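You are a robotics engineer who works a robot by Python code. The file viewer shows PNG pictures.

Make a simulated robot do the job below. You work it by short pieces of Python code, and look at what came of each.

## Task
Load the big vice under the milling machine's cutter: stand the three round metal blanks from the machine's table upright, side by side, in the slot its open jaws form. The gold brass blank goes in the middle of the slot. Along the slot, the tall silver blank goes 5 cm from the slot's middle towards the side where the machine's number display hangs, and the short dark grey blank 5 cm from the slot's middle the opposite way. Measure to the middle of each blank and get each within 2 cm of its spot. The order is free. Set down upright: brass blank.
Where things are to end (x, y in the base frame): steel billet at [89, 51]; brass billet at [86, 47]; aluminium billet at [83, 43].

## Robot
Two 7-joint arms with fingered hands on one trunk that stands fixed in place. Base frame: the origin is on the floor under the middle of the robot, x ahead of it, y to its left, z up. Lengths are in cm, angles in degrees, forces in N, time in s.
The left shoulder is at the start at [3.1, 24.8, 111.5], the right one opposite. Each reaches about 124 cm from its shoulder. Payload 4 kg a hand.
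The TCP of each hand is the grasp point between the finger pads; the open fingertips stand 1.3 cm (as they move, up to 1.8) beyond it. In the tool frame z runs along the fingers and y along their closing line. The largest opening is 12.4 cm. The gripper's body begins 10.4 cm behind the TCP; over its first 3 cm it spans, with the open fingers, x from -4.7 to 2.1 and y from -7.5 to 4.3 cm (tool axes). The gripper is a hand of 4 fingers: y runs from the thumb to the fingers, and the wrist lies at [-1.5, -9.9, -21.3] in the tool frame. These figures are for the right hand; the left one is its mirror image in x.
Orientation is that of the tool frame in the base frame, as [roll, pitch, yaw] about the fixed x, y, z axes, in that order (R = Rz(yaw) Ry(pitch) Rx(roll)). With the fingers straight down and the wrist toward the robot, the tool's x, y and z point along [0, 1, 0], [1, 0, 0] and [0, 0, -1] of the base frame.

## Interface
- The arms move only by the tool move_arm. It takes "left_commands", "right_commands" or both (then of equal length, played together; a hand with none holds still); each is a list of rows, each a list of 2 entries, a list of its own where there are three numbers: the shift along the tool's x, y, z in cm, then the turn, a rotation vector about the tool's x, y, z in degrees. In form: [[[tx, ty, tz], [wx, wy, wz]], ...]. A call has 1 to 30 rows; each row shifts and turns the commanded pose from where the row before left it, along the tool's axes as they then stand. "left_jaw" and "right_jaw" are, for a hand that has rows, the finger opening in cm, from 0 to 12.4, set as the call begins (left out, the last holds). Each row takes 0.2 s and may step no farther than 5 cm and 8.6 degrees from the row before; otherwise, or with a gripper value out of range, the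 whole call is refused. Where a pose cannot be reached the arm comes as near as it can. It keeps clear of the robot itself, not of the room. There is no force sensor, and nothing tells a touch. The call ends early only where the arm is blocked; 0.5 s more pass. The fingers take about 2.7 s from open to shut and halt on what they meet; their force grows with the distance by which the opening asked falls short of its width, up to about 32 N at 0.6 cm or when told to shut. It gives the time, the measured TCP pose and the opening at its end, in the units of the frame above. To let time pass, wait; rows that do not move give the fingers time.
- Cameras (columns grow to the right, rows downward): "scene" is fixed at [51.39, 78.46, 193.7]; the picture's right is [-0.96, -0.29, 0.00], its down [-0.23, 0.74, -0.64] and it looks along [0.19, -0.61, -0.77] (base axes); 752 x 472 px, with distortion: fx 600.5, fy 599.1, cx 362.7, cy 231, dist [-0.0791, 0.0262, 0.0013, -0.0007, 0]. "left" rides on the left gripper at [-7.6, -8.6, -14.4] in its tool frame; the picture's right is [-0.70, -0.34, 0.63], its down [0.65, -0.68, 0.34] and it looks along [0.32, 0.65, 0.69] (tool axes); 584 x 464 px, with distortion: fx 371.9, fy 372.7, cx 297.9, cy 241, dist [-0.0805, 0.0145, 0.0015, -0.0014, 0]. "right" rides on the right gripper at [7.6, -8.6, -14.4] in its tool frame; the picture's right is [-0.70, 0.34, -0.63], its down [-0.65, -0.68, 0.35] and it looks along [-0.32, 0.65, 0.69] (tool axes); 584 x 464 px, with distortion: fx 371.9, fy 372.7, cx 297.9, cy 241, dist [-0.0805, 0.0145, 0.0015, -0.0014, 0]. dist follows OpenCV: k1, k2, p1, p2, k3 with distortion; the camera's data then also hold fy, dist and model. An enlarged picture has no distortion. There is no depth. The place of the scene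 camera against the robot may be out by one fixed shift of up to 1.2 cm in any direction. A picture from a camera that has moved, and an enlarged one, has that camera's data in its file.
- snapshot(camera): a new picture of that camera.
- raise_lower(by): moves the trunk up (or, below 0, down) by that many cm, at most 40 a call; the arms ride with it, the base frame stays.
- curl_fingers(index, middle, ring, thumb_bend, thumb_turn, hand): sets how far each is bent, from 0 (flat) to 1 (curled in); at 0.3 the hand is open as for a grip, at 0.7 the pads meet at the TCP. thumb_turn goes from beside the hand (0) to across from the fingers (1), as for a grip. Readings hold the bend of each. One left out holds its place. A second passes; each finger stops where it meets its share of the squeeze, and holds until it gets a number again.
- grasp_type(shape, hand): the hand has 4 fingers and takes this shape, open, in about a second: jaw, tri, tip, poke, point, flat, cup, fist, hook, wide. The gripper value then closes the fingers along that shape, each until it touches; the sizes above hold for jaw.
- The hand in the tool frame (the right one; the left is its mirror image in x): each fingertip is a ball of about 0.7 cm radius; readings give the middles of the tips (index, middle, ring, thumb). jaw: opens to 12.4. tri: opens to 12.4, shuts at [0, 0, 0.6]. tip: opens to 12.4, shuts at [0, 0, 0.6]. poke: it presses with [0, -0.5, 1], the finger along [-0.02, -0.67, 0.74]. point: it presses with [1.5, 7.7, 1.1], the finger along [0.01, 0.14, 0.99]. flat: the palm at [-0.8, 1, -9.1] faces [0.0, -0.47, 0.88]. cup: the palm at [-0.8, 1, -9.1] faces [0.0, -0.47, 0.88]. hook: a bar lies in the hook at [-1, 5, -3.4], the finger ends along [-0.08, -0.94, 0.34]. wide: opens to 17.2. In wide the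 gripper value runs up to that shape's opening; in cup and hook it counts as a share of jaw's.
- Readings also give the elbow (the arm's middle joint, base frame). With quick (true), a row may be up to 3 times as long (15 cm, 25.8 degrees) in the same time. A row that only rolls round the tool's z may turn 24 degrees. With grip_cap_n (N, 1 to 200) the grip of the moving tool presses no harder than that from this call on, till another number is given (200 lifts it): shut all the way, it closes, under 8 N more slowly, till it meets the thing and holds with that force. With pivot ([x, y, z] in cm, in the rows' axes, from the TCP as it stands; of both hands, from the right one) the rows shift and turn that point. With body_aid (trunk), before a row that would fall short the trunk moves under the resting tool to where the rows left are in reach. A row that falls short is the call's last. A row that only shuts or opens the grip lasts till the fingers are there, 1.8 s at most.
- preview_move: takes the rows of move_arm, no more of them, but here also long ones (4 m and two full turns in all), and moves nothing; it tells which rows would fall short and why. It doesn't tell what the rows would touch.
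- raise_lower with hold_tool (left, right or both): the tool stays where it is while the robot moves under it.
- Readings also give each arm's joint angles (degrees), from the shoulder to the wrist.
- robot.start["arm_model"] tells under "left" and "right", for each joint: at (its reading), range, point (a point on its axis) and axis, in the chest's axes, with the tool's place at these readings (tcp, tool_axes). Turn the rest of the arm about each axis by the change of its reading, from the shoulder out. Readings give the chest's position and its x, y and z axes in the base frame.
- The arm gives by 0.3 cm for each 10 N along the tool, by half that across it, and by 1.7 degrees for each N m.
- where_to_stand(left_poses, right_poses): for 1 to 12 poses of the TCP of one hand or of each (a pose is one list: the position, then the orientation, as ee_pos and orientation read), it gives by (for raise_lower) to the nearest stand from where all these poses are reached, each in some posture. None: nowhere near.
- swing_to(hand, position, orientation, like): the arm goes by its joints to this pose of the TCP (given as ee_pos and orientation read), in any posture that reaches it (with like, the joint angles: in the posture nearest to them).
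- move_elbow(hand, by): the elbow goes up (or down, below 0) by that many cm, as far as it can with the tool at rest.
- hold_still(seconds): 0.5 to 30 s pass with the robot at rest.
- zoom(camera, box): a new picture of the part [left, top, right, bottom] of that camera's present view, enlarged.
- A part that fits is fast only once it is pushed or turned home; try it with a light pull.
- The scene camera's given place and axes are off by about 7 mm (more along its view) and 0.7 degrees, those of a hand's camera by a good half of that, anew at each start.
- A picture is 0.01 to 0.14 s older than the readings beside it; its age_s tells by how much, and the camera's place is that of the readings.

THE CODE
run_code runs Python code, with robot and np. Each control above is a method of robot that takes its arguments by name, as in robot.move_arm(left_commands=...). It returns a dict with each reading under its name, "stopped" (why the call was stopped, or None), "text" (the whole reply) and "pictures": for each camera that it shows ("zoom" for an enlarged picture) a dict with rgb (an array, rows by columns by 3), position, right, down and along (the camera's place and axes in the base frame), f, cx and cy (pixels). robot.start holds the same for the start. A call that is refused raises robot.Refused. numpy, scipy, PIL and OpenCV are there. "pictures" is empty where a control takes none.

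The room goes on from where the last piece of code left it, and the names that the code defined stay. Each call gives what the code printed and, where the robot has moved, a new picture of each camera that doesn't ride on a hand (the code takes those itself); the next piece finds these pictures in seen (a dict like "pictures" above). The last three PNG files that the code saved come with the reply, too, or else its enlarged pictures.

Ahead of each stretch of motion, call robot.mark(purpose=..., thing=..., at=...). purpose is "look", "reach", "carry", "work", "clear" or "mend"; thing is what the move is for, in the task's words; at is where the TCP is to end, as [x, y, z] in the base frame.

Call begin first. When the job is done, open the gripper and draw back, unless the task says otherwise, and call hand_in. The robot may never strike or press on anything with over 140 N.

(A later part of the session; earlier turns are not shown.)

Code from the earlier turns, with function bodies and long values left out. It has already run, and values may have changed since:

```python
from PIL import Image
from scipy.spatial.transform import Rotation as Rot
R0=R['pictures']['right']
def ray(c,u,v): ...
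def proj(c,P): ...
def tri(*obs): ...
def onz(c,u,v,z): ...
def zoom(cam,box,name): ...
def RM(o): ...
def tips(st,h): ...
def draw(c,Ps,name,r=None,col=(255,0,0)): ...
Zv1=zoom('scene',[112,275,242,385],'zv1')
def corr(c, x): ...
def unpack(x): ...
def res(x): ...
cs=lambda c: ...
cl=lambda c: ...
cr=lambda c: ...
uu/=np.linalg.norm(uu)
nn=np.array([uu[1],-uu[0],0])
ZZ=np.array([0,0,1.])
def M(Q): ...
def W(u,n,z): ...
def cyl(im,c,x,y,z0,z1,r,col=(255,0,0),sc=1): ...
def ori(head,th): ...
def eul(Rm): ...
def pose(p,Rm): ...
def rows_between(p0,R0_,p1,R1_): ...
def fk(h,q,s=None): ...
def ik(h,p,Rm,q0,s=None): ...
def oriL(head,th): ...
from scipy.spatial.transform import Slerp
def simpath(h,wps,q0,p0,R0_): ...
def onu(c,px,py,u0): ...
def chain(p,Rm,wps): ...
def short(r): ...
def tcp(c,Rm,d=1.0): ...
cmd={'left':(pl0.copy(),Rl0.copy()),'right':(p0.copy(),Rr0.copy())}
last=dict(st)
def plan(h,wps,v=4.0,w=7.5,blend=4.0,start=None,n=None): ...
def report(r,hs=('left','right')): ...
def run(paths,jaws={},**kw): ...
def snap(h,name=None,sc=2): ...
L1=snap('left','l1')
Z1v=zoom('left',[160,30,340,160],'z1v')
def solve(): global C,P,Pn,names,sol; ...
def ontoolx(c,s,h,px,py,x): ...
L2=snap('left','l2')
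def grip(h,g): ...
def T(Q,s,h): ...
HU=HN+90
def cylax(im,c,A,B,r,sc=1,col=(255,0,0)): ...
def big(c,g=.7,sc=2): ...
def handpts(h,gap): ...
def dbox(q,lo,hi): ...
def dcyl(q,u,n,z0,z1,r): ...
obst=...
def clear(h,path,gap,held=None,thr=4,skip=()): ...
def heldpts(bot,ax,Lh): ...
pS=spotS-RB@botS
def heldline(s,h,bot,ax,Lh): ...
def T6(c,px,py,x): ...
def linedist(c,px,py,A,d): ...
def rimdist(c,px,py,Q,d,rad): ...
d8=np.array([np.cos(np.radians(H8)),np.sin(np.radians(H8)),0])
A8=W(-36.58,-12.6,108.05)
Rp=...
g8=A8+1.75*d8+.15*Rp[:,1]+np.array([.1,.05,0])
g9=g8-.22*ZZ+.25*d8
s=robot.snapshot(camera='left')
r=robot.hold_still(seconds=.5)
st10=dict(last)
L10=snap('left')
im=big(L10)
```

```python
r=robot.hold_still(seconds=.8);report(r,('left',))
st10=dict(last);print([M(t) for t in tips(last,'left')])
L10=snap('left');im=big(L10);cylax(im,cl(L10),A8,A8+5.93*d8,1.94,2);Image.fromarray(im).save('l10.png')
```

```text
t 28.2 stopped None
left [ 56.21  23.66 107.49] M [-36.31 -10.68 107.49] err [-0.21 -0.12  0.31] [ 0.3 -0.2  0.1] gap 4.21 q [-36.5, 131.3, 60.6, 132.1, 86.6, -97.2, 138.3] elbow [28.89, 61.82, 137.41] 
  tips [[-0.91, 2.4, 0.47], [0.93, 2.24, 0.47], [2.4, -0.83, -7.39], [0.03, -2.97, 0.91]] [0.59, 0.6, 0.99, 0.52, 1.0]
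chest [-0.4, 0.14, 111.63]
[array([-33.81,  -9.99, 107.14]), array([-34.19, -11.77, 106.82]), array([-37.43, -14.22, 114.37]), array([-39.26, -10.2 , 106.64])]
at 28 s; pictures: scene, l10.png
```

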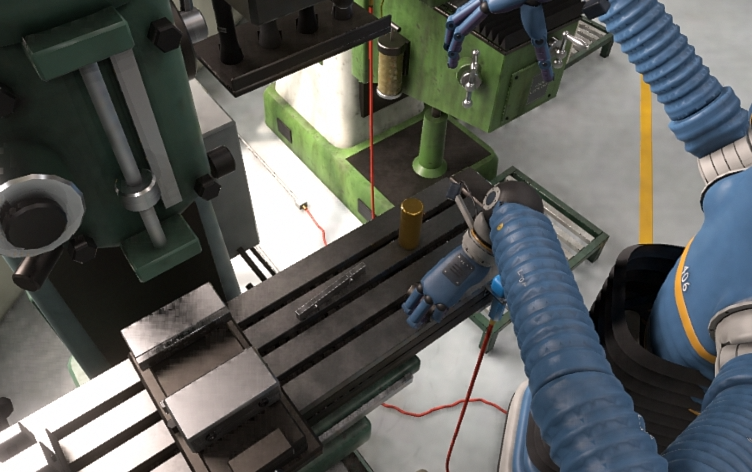

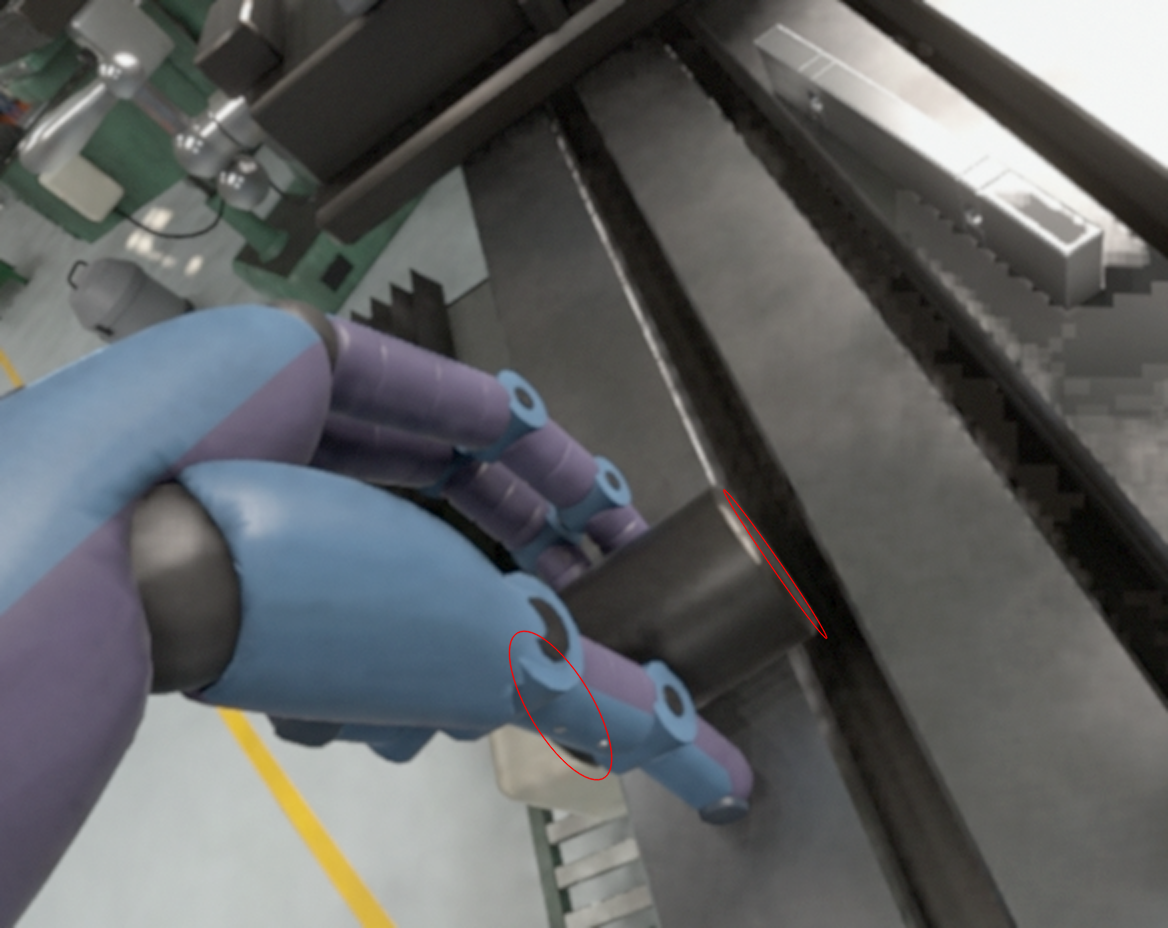

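```python
pc,Rc=cmd['left']
robot.mark(purpose='carry',thing='short dark grey blank',at=[float(a) for a in pS])
r=run({'left':plan('left',[(pc+1.2*ZZ+.5*nn,Rc),(pc+2.5*ZZ+2.5*nn,Rc)],v=1.0,w=4,blend=.6)})
st11=dict(last);L11=snap('left')
topS=T(A8,st10,'left');botS=T(A8+5.93*d8,st10,'left');axS=(botS-topS)/np.linalg.norm(botS-topS)
b,t=heldline(st11,'left',botS,axS,5.93)
im=big(L11);cylax(im,cl(L11),b,t,1.94,2);Image.fromarray(im).save('l11.png')
Z11=zoom('right',[0,170,75,300],'z11');im=big(Z11);cylax(im,cr(Z11),b,t,1.94,2);Image.fromarray(im).save('z11.png')
```

```text
t 30.3 stopped None
left [ 58.27  22.36 109.82] M [-36.17  -8.25 109.82] err [-0.18  0.04  0.14] [ 0.4  0.  -0. ] gap 3.99 q [-36.7, 133.6, 62.3, 128.2, 88.2, -97.6, 136.5] elbow [29.89, 59.79, 138.15] 
  tips [[-0.96, 2.38, 0.5], [0.77, 2.27, 0.65], [2.46, -0.62, -7.88], [-0.06, -2.99, 0.83]] [0.58, 0.59, 1.0, 0.53, 1.0]
chest [-0.42, 0.19, 111.69]
z11 (462, 584, 3) 1258.8 1126.4 254.0
at 30 s; pictures: scene, l11.png, z11.png
```

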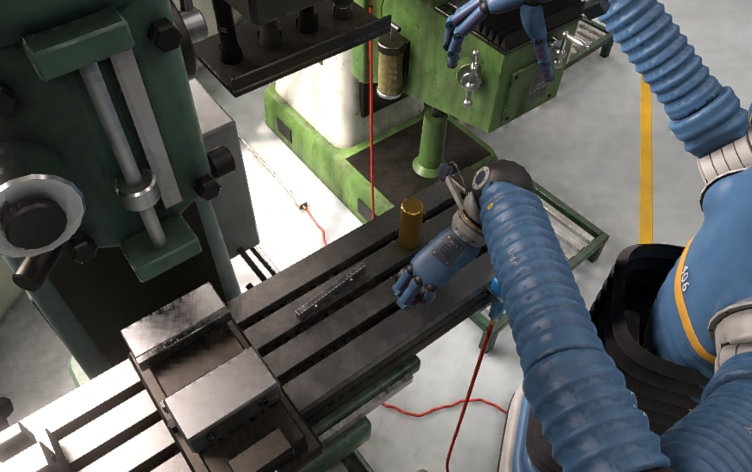

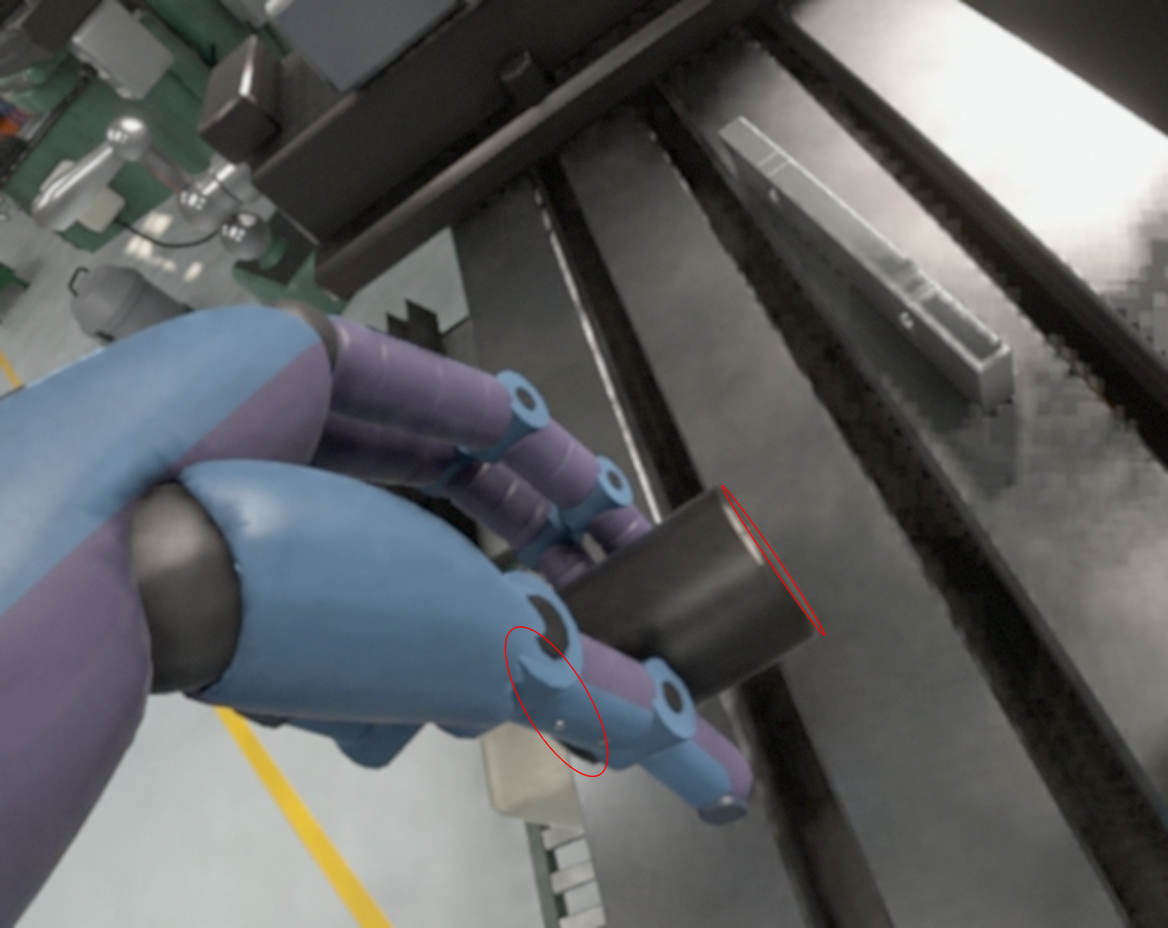

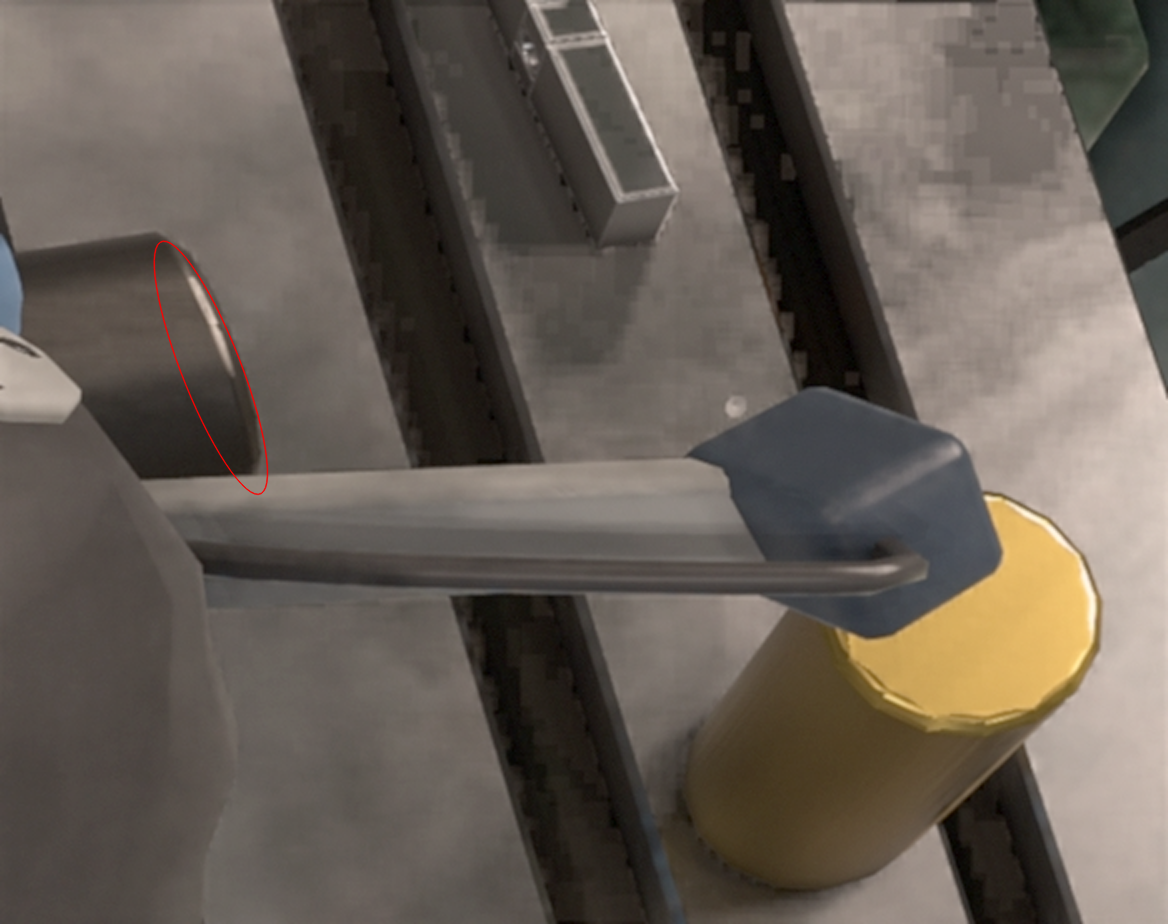

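```python
def upright(R0_,ax):
    v=R0_@ax;k=np.cross(v,-ZZ);a=np.arcsin(np.linalg.norm(k))
    return Rot.from_rotvec(k/max(np.linalg.norm(k),1e-9)*a).as_matrix()@R0_
RB=upright(oriL(HU+180+22,10-90),axS);print(RB@axS,botS)
spotS=W(4.6,-.6,113.85);pS=spotS-RB@botS;print(M(pS))
obst['flange']=lambda q:dbox(q,[-10.5,-20,100],[10,10.5,109])
obst['table']=lambda q:dbox(q,[-65,-12.8,90],[65,10.5,106.1])
pc,Rc=cmd['left'];sl=Slerp([0,1],Rot.from_matrix([Rc,RB]))
wp=[(pc+5*ZZ+1.5*uu+1.5*nn,sl(.05).as_matrix()),(W(-26,-3.5,120.5),sl(.45).as_matrix()),(pS+4.2*ZZ-17*uu,sl(.92).as_matrix()),(pS+3.6*ZZ-8*uu,RB),(pS+3*ZZ,RB)]
path=plan('left',wp,v=3.2,w=6.2,blend=3);clear('left',path,4,heldpts(botS,axS,5.93),thr=6)
clear('left',[(pS,RB)],4);clear('left',[(pS,RB)],6.5)
print(short(robot.preview_move(left_commands=chain(pc,Rc,path+[(pS,RB)]))));simpath('left',wp,last['left_joint angles'],pc,Rc);
```

```text
[-0.  0. -1.] [-4.03 -0.04  0.14]
[  5.14  -0.76 117.84]
26 rows {'table': (3.2, 'held', 0), 'bed': (3.0, 'held', 25), 'fixed': (1.8, 'held', 25), 'mplate': (1.7, 'held', 24), 'mjaw': (1.9, 't', 25), 'brass': (4.6, 'cam', 14), 'bar': (4.3, 'held', 0), 'flange': (5.0, 'cam', 25)}
1 rows {'bed': (2.3, 'i', 0), 'fixed': (-0.0, 'iD', 0), 'mplate': (1.0, 't', 0), 'mjaw': (1.0, 't', 0), 'bar': (3.1, 'cam', 0), 'flange': (2.4, 'cam', 0)}
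1 rows {'bed': (2.3, 'iD', 0), 'fixed': (-0.0, 'iD', 0), 'mplate': (0.8, 't', 0), 'mjaw': (-0.1, 't', 0), 'bar': (3.1, 'cam', 0), 'flange': (2.4, 'cam', 0)}
ok
[ 60.5  22.7 114.7] q [ -35.  136.   63.  122.   89. -100.  126.] err 0.0 elbow [ 30.  59. 140.] wrist [ 52.  16. 135.] [-45. -10. 135.]
[ 68.   27.9 120.5] q [ -33.  146.   55.  110.   75. -103.   80.] err 0.0 elbow [ 32.  51. 145.] wrist [ 60.  13. 137.] [-43.  -2. 137.]
[ 78.5  37.8 122. ] q [-32. 147.  40. 108.  48. -86.  36.] err 0.0 elbow [ 33.  51. 145.] wrist [ 65.  20. 129.] [-34.  -1. 129.]
[ 83.7  45.1 121.4] q [-33. 144.  35. 103.  40. -76.  28.] err 0.0 elbow [ 33.  54. 143.] wrist [ 69.  27. 127.] [-26.  -2. 127.]
[ 88.4  51.6 120.8] q [-36. 142.  33.  95.  38. -69.  25.] err 0.0 elbow [ 33.  55. 141.] wrist [ 74.  34. 126.] [-18.  -2. 126.]
at 30 s; pictures: scene
```

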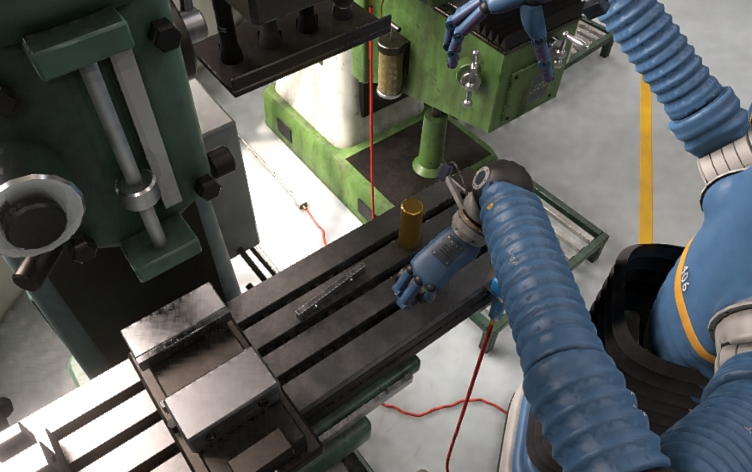

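```python
_hp=handpts
def handpts(h,gap):
    S=_hp('left',gap);a=gap/2+.7
    S[12]=(-.2,-(a-1.2),-1.8,1.0);S[13]=(-.3,-(.4*a+.3),-5.7,1.25);S[10]=(3,2.6,-4.1,1);S[11]=(2.6,-.7,-4.6,.95);S[3,1]=S[4,1]=a*.67+2.5;S[3,2]=S[4,2]=-1;S[5,1]=S[6,1]=a*.25+5
    if h=='right': S[:,0]*=-1
    return S
RB=upright(oriL(HU+180+42,10-90),axS)
spotS=W(4.6,-.2,113.85);pS=spotS-RB@botS;print(M(pS))
obst['column']=lambda q:dbox(q,[-18,18,60],[18,60,190])
pc,Rc=cmd['left'];sl=Slerp([0,1],Rot.from_matrix([Rc,RB]))
wp=[(pc+5*ZZ+1.5*uu+1.5*nn,sl(.05).as_matrix()),(W(-25,-3.5,121),sl(.42).as_matrix()),(pS+4.4*ZZ-16*uu,sl(.88).as_matrix()),(pS+3.6*ZZ-7*uu,RB),(pS+3*ZZ,RB)]
path=plan('left',wp,v=3.2,w=6.2,blend=3);clear('left',path,4,heldpts(botS,axS,5.93),thr=6)
clear('left',[(pS,RB)],4);clear('left',[(pS-.5*RB[:,1],RB)],7.5)
print(short(robot.preview_move(left_commands=chain(pc,Rc,path+[(pS,RB)]))));simpath('left',wp,last['left_joint angles'],pc,Rc);
print('column face',M(tri((cl(L1),645/2,250/2),(cl(L2),583/2,200/2))[0]) if 0 else '', M(tri((cl(L1),912/2,28/2),(cr(R0),222,22))[0]),tri((cl(L1),912/2,28/2),(cr(R0),222,22))[1])
```

```text
[  5.05  -0.54 117.84]
24 rows {'table': (3.2, 'held', 0), 'bed': (3.0, 'held', 23), 'fixed': (1.4, 'held', 23), 'mplate': (2.1, 'held', 22), 'mjaw': (2.3, 't', 23), 'bar': (4.3, 'held', 0), 'flange': (4.9, 'cam', 23)}
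1 rows {'bed': (2.2, 'iD', 0), 'fixed': (-0.1, 'iD', 0), 'mplate': (1.2, 't', 0), 'mjaw': (1.6, 't', 0), 'bar': (2.1, 'cam', 0), 'flange': (2.3, 'cam', 0)}
1 rows {'bed': (2.3, 'iD', 0), 'fixed': (-0.1, 'iD', 0), 'mplate': (0.8, 't', 0), 'mjaw': (-0.1, 't', 0), 'bar': (2.0, 'cam', 0), 'flange': (2.5, 'cam', 0)}
ok
[ 60.5  22.7 114.7] q [ -35.  136.   63.  121.   90. -100.  127.] err 0.0 elbow [ 30.  59. 140.] wrist [ 52.  16. 136.] [-45.  -9. 136.]
[ 68.6  28.7 121. ] q [ -34.  146.   56.  104.   82. -107.   83.] err 0.0 elbow [ 34.  51. 145.] wrist [ 64.  14. 139.] [-40.   1. 139.]
[ 79.2  38.4 122.2] q [ -45.  147.   55.   95.   50. -107.   33.] err 0.0 elbow [ 39.  51. 139.] wrist [ 73.  17. 130.] [-32.   7. 130.]
[ 84.4  45.7 121.4] q [-46. 146.  48.  91.  42. -97.  22.] err 0.0 elbow [ 39.  52. 137.] wrist [ 77.  24. 127.] [-24.   6. 127.]
[ 88.5  51.4 120.8] q [-48. 145.  47.  83.  40. -90.  20.] err 0.0 elbow [ 40.  53. 136.] wrist [ 81.  30. 126.] [-17.   6. 126.]
column face  [-11.83  26.32 121.38] [0.32, 0.32]
at 30 s; pictures: scene
```

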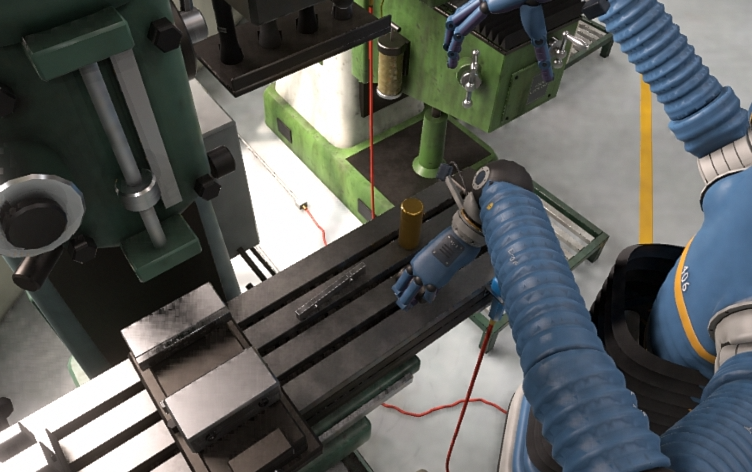

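```python
robot.mark(purpose='carry',thing='short dark grey blank',at=[float(a) for a in pS])
r=run({'left':path})
st12=dict(last);L12=snap('left')
b,t=heldline(st12,'left',botS,axS,5.93);print(M(b),M(t))
im=big(L12);cylax(im,cl(L12),b,t,1.94,2);Image.fromarray(im).save('l12.png')
Z12=zoom('scene',[120,295,240,395],'z12');im=big(Z12);cylax(im,cs(Z12),b,t,1.94,2);Image.fromarray(im).save('z12.png')
```

```text
t 35.6 stopped None
left [ 88.28  51.36 121.02] M [  4.87  -0.68 121.02] err [-0.22 -0.06  0.18] [-0.2 -0.   0. ] gap 3.71 q [-46.1, 144.3, 46.7, 85.0, 40.9, -90.6, 20.1] elbow [39.03, 52.82, 136.61] 
  tips [[-0.82, 2.54, 0.64], [0.77, 2.27, 0.73], [2.46, -0.62, -7.88], [0.07, -2.92, 0.77]] [0.58, 0.59, 1.0, 0.54, 1.0]
chest [-0.18, 0.29, 111.52]
[  4.41  -0.33 117.03] [  4.42  -0.35 122.96]
z12 (472, 752, 3) 2759.2 1225.4 -295.8
at 36 s; pictures: scene, l12.png, z12.png
```

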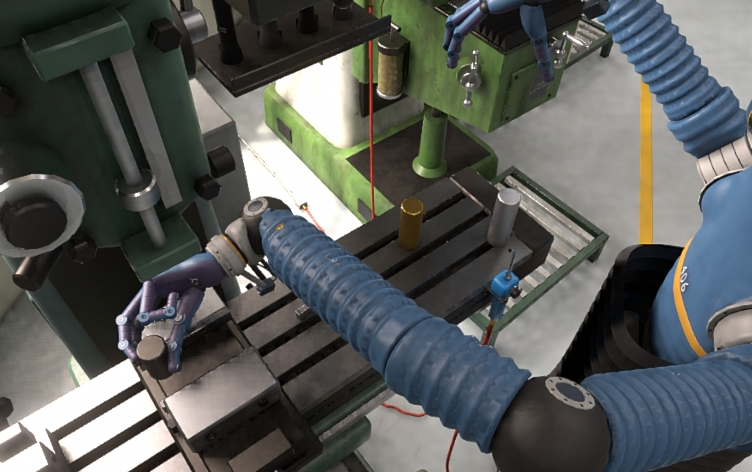

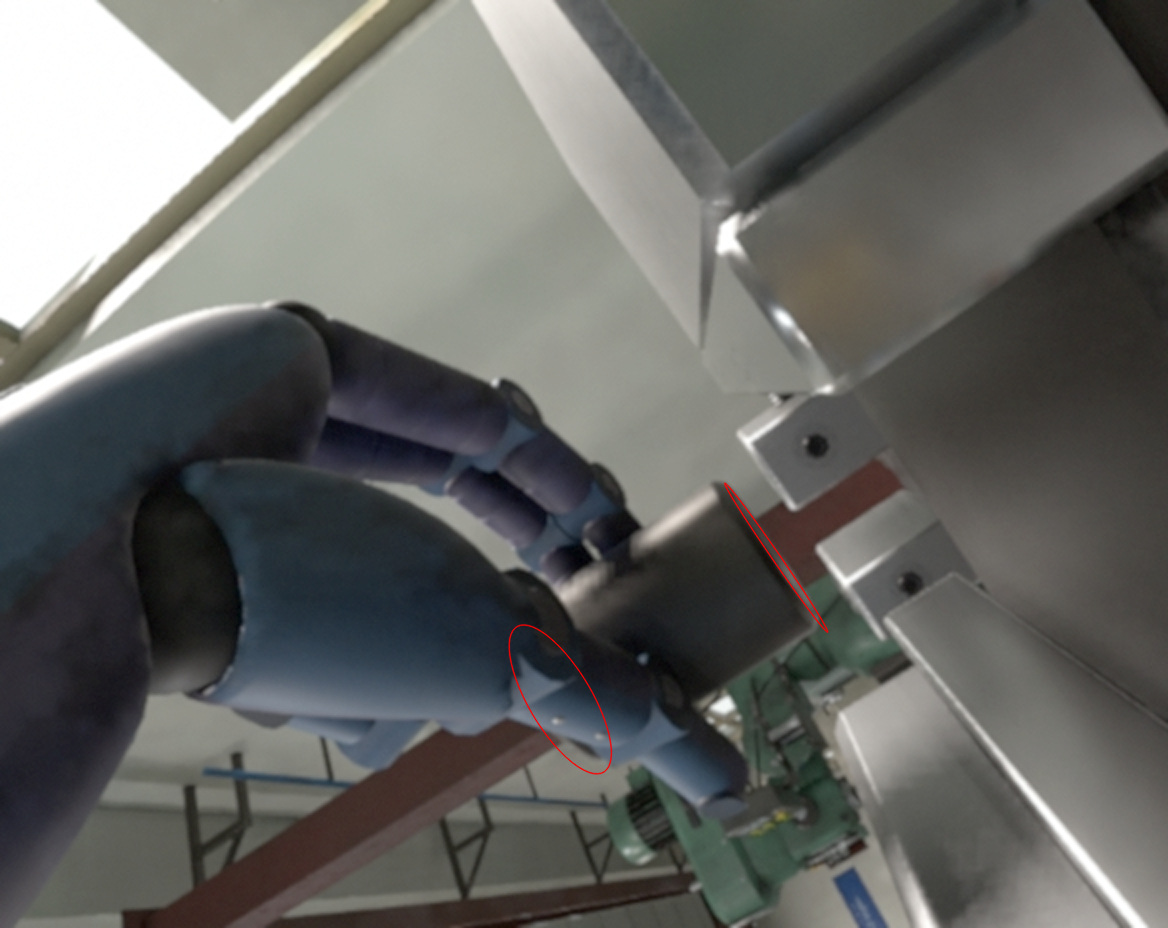

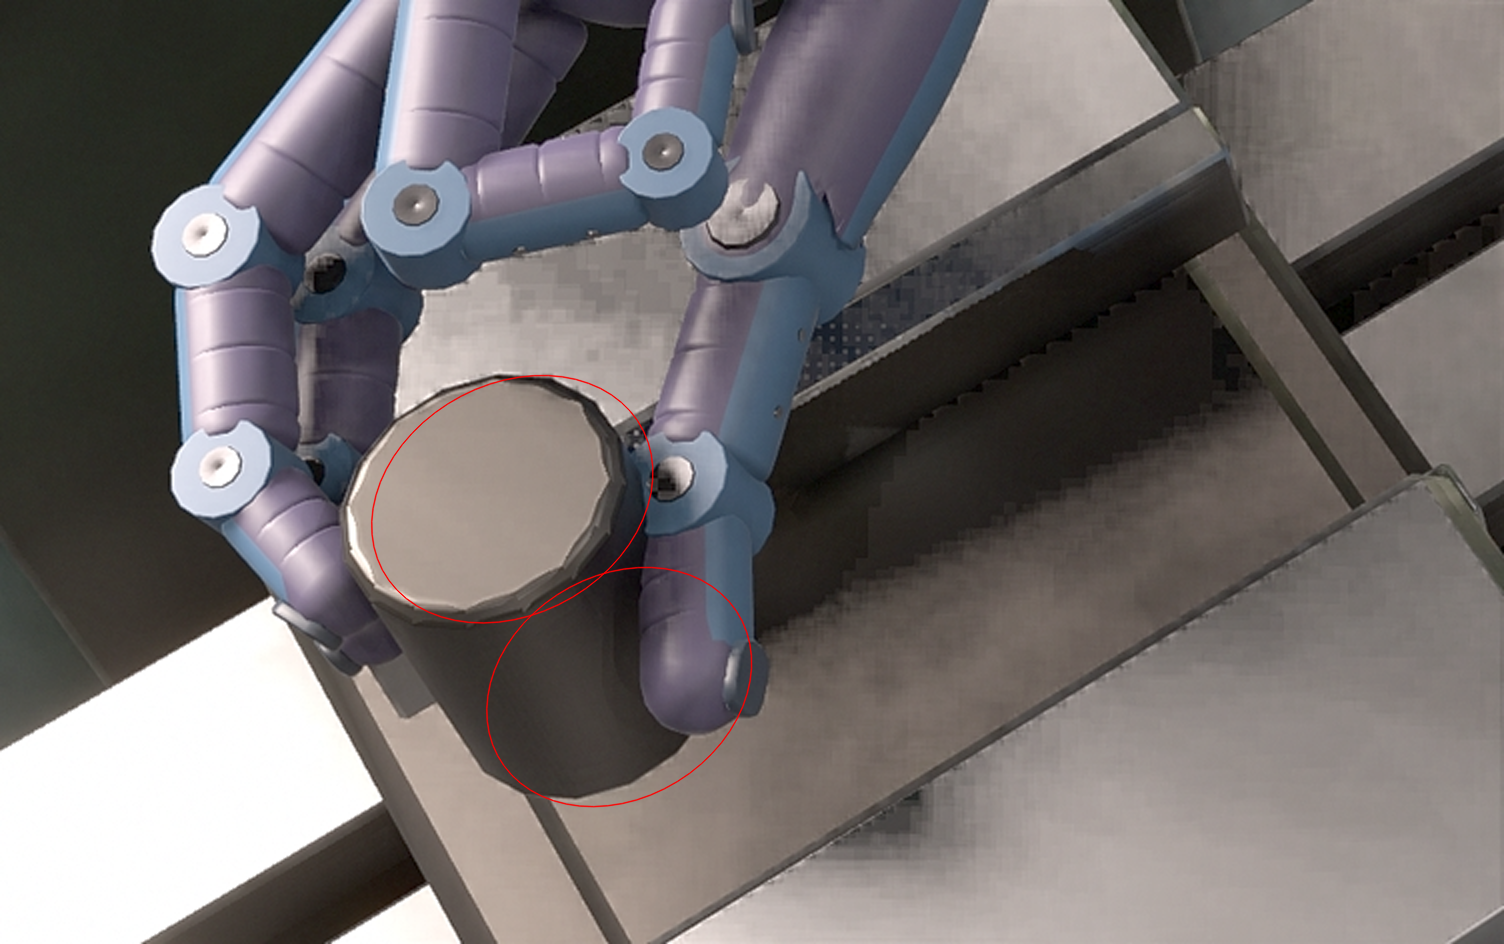

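```python
pc,Rc=cmd['left'];pS2=pc-3.35*ZZ-.05*uu+.05*nn
robot.mark(purpose='carry',thing='short dark grey blank',at=[float(a) for a in pS2])
r=run({'left':plan('left',[(pS2,Rc)],v=.9,w=4)})
st13=dict(last);L13=snap('left')
b,t=heldline(st13,'left',botS,axS,5.93);print(M(b),M(t),[M(t_) for t_ in tips(last,'left')])
im=big(L13);cylax(im,cl(L13),b,t,1.94,2);Image.fromarray(im).save('l13.png')
Z13=zoom('scene',[120,295,240,395],'z13');im=big(Z13);cylax(im,cs(Z13),b,t,1.94,2);Image.fromarray(im).save('z13.png')
```

```text
t 38.0 stopped None
left [ 88.46  51.31 117.66] M [  4.94  -0.5  117.66] err [-0.05 -0.04  0.17] [-0.2 -0.1  0. ] gap 3.52 q [-48.3, 143.9, 46.7, 86.1, 39.5, -91.2, 22.3] elbow [39.7, 53.56, 134.93] 
  tips [[-0.82, 2.54, 0.64], [0.84, 2.42, 0.78], [2.46, -0.62, -7.88], [0.12, -2.87, 0.77]] [0.58, 0.58, 1.0, 0.55, 1.0]
chest [-0.18, 0.3, 111.54]
[  4.48  -0.15 113.67] [  4.49  -0.17 119.6 ] [array([  7.  ,   1.06, 116.74]), array([  7.24,   0.68, 118.35]), array([ -0.91,   3.94, 121.48]), array([  3.59,  -3.16, 117.65])]
z13 (472, 752, 3) 2759.2 1225.4 -295.8
at 38 s; pictures: scene, l13.png, z13.png
```

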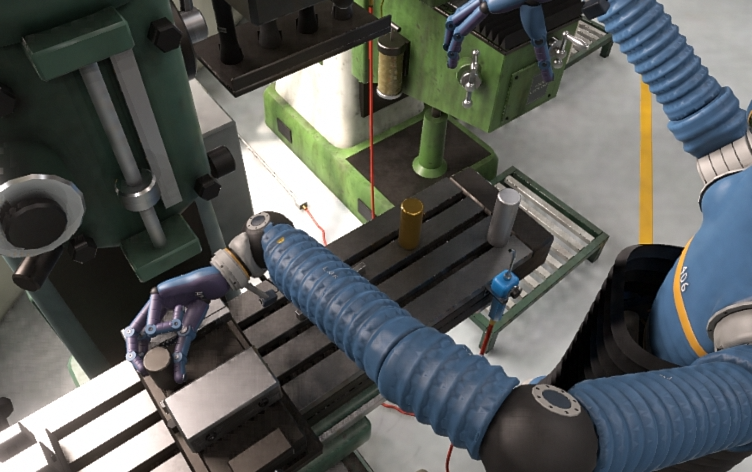

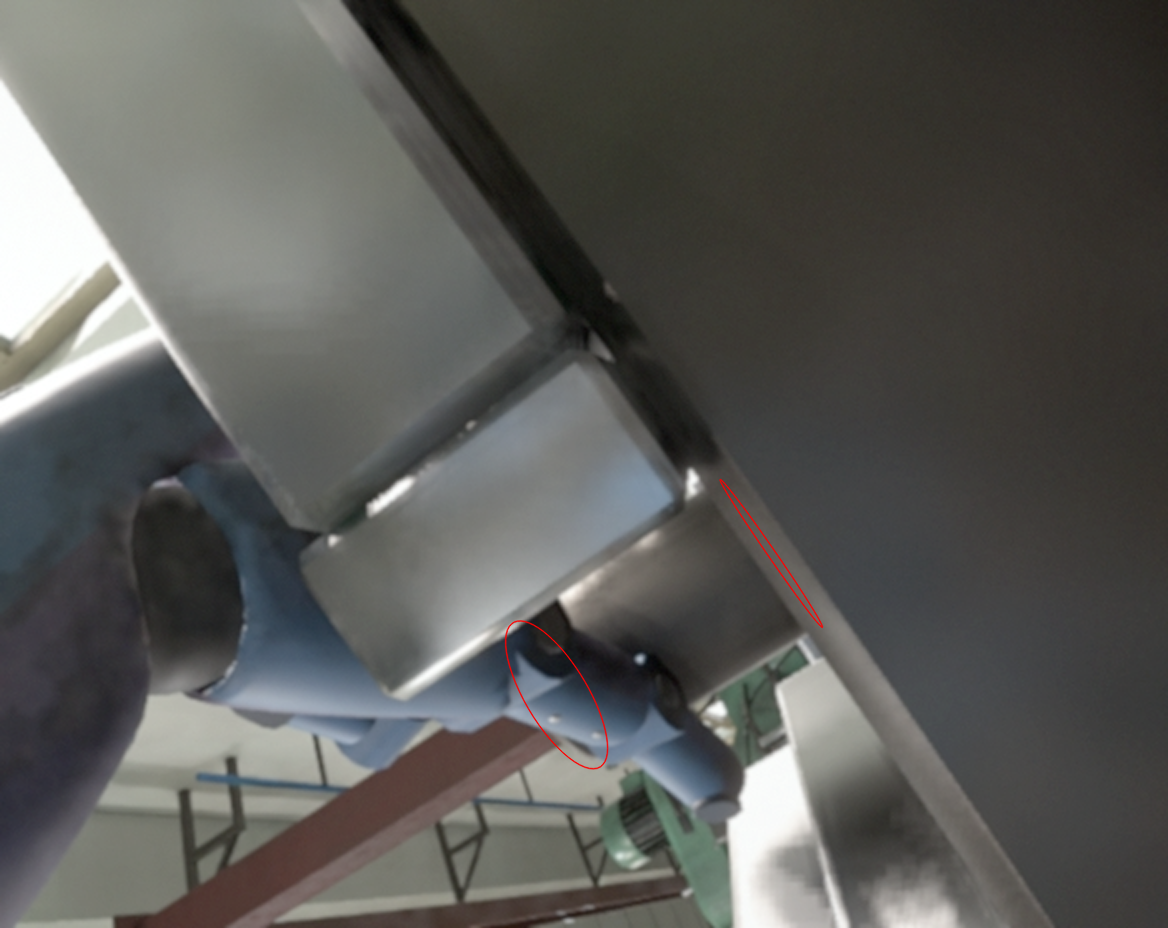

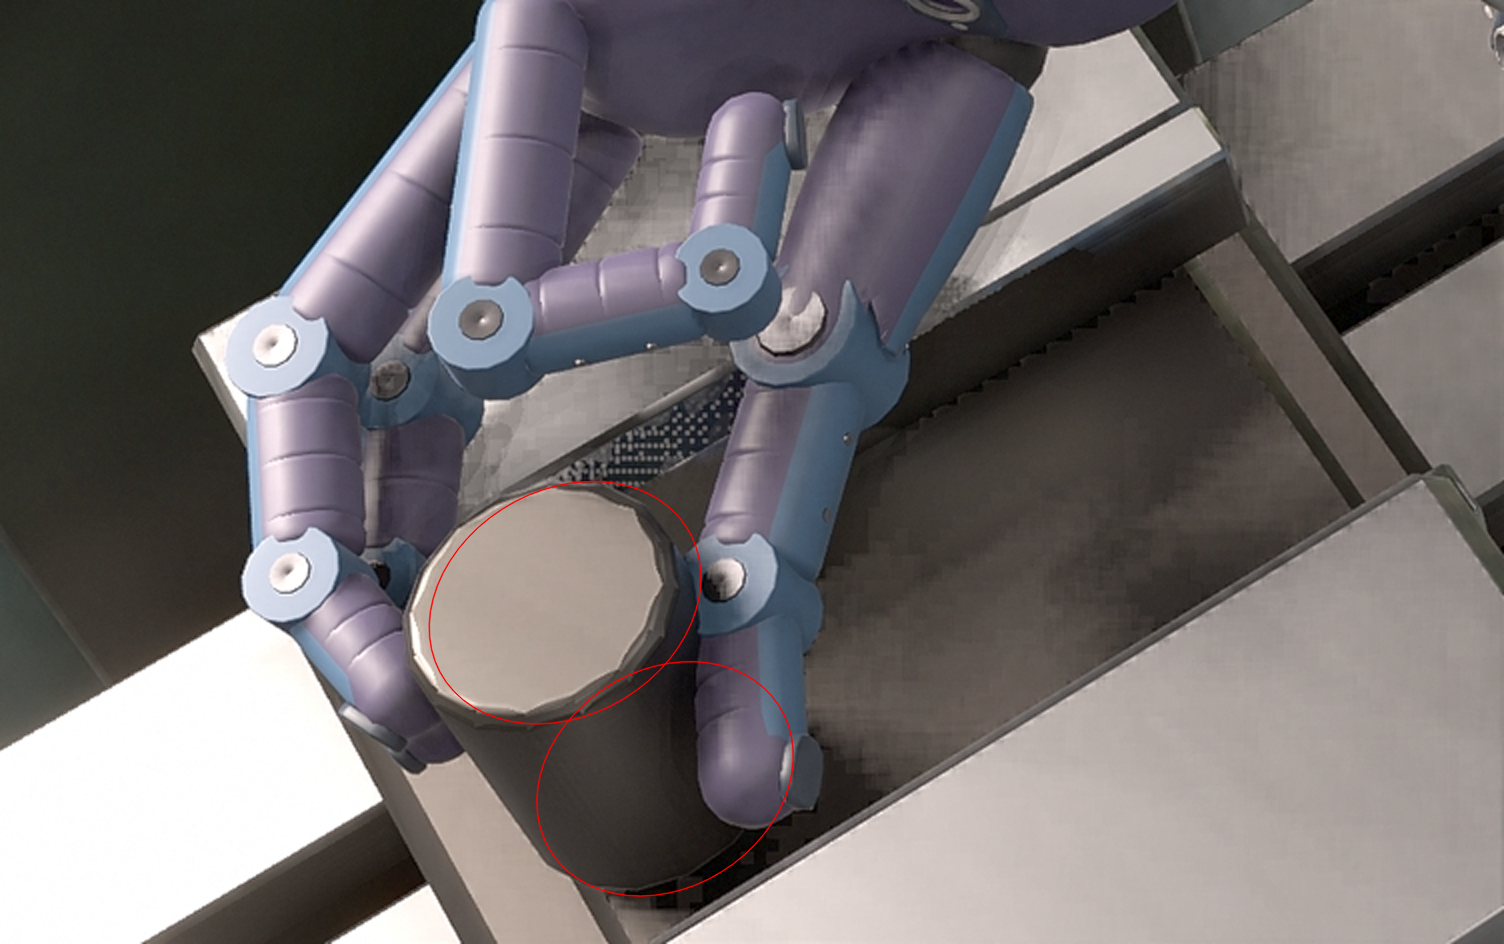

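```python
print('cam',M(cl(L13)['position']))
for u0 in (-6.0,-6.4): print('bed edge',onu(cl(L13),706/2,492/2,u0),onu(cl(L13),803/2,630/2,u0),onu(cl(L13),1012/2,925/2,u0))
print('plate top corner',[ (M(q[0]),q[1]) for q in [tri((cl(L13),398/2,695/2),(cl(L12),828/2,390/2),(cl(Z1v),686/2,485/2),(cs(Zv1),1205/2,308/2)),tri((cl(L13),398/2,695/2),(cl(L12),828/2,390/2))]])
print('plate bottom corner',[(M(q[0]),q[1]) for q in [tri((cl(L13),682/2,500/2),(cl(L12),1166/2,145/2),(cl(Z1v),703/2,613/2))]])
print('bed edge from L12',onu(cl(L12),880/2,452/2,6.1),onu(cl(L12),945/2,525/2,6.1), 'cam',M(cl(L12)['position']))
# blank's bottom in hand, from L12
Rm=RM(st12['left_orientation']);b12,t12=heldline(st12,'left',botS,axS,5.93)
for dz in (0,.1,.2,.3): print(dz,[round(rimdist(cl(L12),a/2,b_/2,b12+dz*ZZ+.2*uu,-ZZ,1.8),2) for a,b_ in ((722,484),(770,555),(817,625))])
Z13l=zoom('left',[330,230,450,360],'z13l');Image.fromarray(big(Z13l)).save('z13l.png')
```

```text
cam [-11.99   3.36 112.95]
bed edge [ -6.     2.76 113.36] [ -6.     1.39 113.36] [ -6.    -1.75 113.32]
bed edge [ -6.4    2.8  113.33] [ -6.4    1.53 113.33] [ -6.4   -1.4  113.29]
plate top corner [(array([ -7.42,   2.99, 115.86]), [0.11, 0.16, 0.2, 0.14]), (array([ -7.48,   2.95, 115.71]), [0.0, 0.0])]
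plate bottom corner [(array([ -7.39,   3.02, 113.5 ]), [0.11, 0.13, 0.23])]
bed edge from L12 [  6.1   -0.06 113.69] [  6.1   -2.37 113.4 ] cam [-11.96   3.32 116.33]
0 [np.float64(0.13), np.float64(0.01), np.float64(0.09)]
0.1 [np.float64(0.12), np.float64(0.08), np.float64(0.0)]
0.2 [np.float64(0.17), np.float64(0.02), np.float64(0.08)]
0.3 [np.float64(0.25), np.float64(0.12), np.float64(0.18)]
z13l (462, 584, 3) 1297.1 -35.4 39.1
at 38 s; pictures: z13l.png
```

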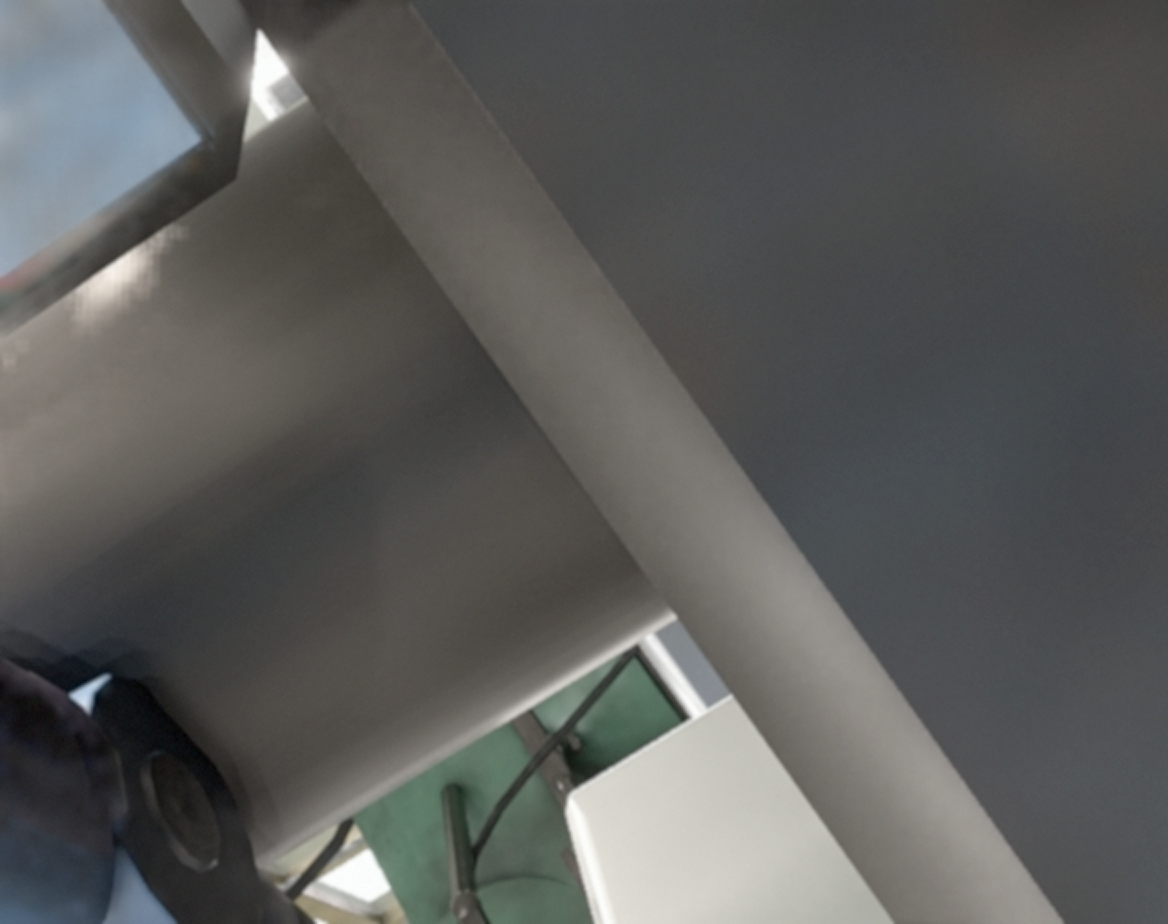

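```python
pc,Rc=cmd['left']
r=run({'left':[(pc-.25*ZZ,Rc),(pc-.5*ZZ,Rc)]})
st14=dict(last);L14=snap('left')
b,t=heldline(st14,'left',botS,axS,5.93);print(M(b),M(t),[M(t_) for t_ in tips(last,'left')])
Z14=zoom('scene',[120,295,240,395],'z14');im=big(Z14);cylax(im,cs(Z14),b,t,1.94,2);Image.fromarray(im).save('z14.png')
```

```text
t 38.7 stopped None
left [ 88.26  51.36 117.47] M [  4.86  -0.69 117.47] err [-0.25  0.01  0.48] [-0.2 -0.4 -0.2] gap 3.54 q [-48.5, 143.9, 46.6, 86.2, 39.2, -91.3, 22.9] elbow [39.72, 53.27, 134.76] 
  tips [[-1.0, 2.48, 0.75], [0.84, 2.42, 0.78], [2.46, -0.62, -7.88], [0.09, -2.81, 0.85]] [0.58, 0.58, 1.0, 0.55, 1.0]
chest [-0.33, 0.17, 111.66]
[  4.42  -0.33 113.48] [  4.4   -0.37 119.41] [array([  6.94,   0.78, 116.36]), array([  7.16,   0.5 , 118.17]), array([ -1.01,   3.72, 121.28]), array([  3.62,  -3.36, 117.4 ])]
z14 (472, 752, 3) 2759.2 1225.4 -295.8
at 39 s; pictures: scene, z14.png
```

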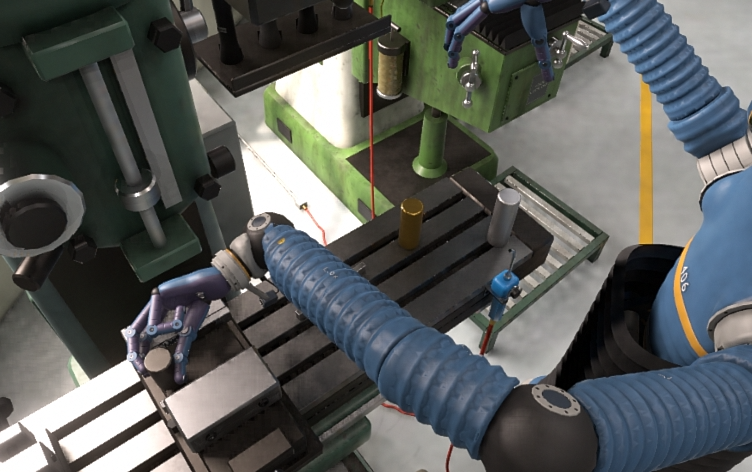

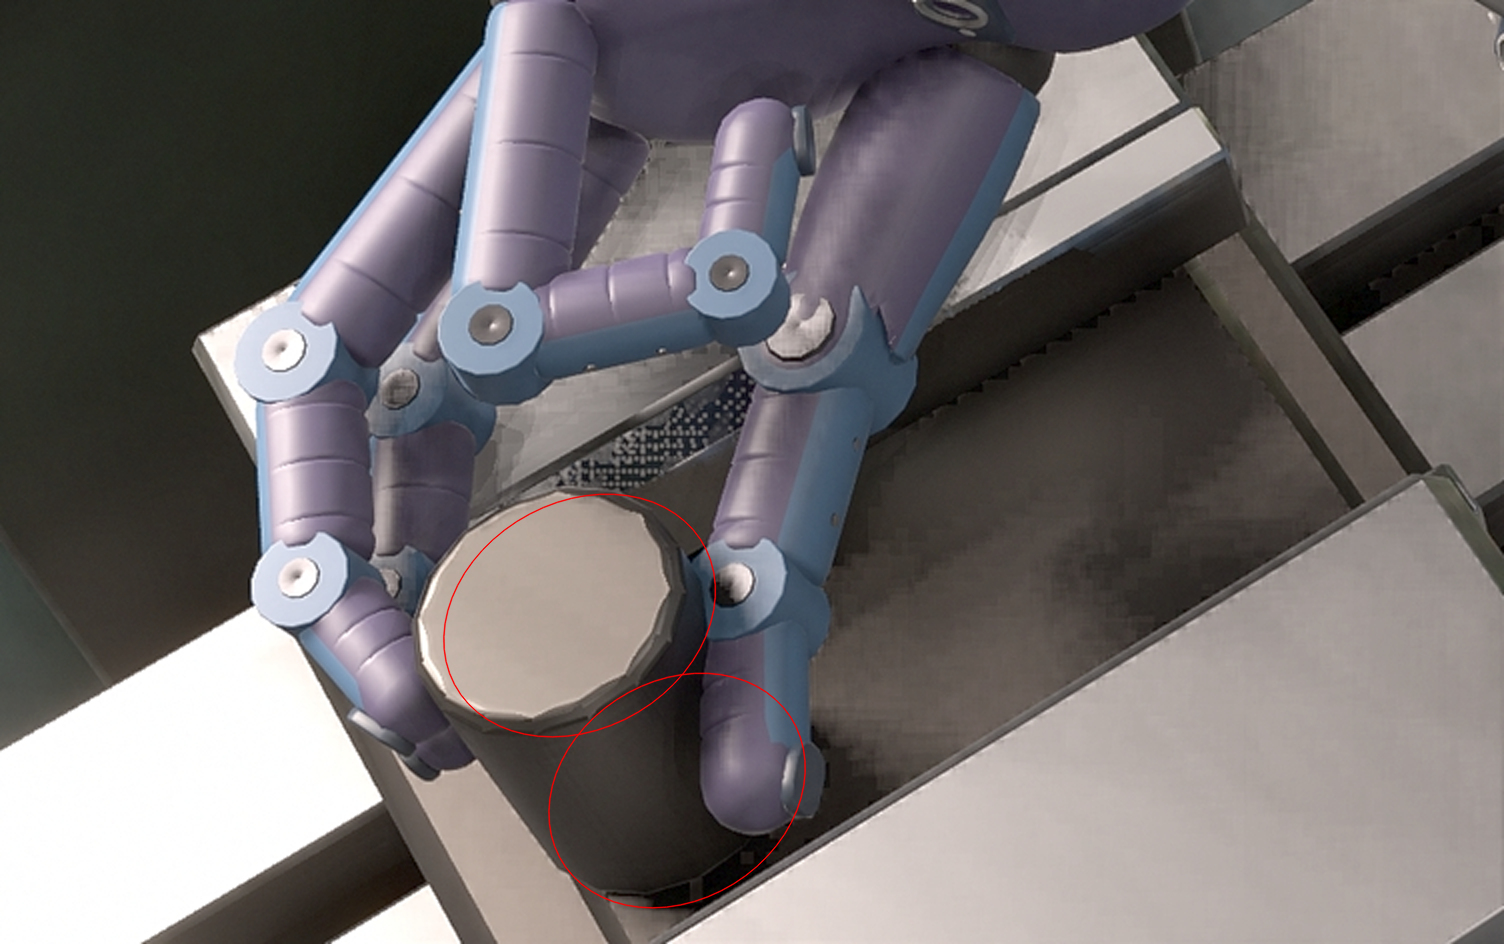

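```python
pc,Rc=cmd['left']
robot.mark(purpose='clear',thing='short dark grey blank',at=[float(a) for a in pc+7*ZZ])
q1=pc-.3*uu+.1*ZZ;q2=pc-.65*uu+.25*ZZ
r=run({'left':[(pc,Rc),(q1,Rc),(q2,Rc),(q2,Rc),(q2,Rc),(q2,Rc)]},{'left':7.2})
st15=dict(last)
Z15=zoom('scene',[120,295,240,395],'z15');im=big(Z15);cylax(im,cs(Z15),b,t,1.94,2);Image.fromarray(im).save('z15.png')
print([M(t_) for t_ in tips(last,'left')])
```

```text
t 41.2 stopped None
left [ 87.83  50.74 117.45] M [  4.11  -0.68 117.45] err [-0.3  -0.09  0.21] [0.3 0.2 0.1] gap 7.17 q [-48.2, 144.1, 46.5, 86.9, 39.6, -91.9, 22.7] elbow [39.82, 53.37, 134.86] 
  tips [[-0.84, 4.34, 0.5], [0.96, 4.24, 0.58], [2.33, -1.07, -6.73], [-0.07, -4.38, 0.54]] [0.47, 0.47, 0.95, 0.47, 0.99]
chest [-0.32, 0.16, 111.65]
z15 (472, 752, 3) 2759.2 1225.4 -295.8
[array([  7.27,   2.3 , 116.51]), array([  7.5 ,   1.97, 118.27]), array([ -1.23,   2.72, 120.89]), array([  1.56,  -4.28, 117.32])]
at 41 s; pictures: scene, z15.png
```

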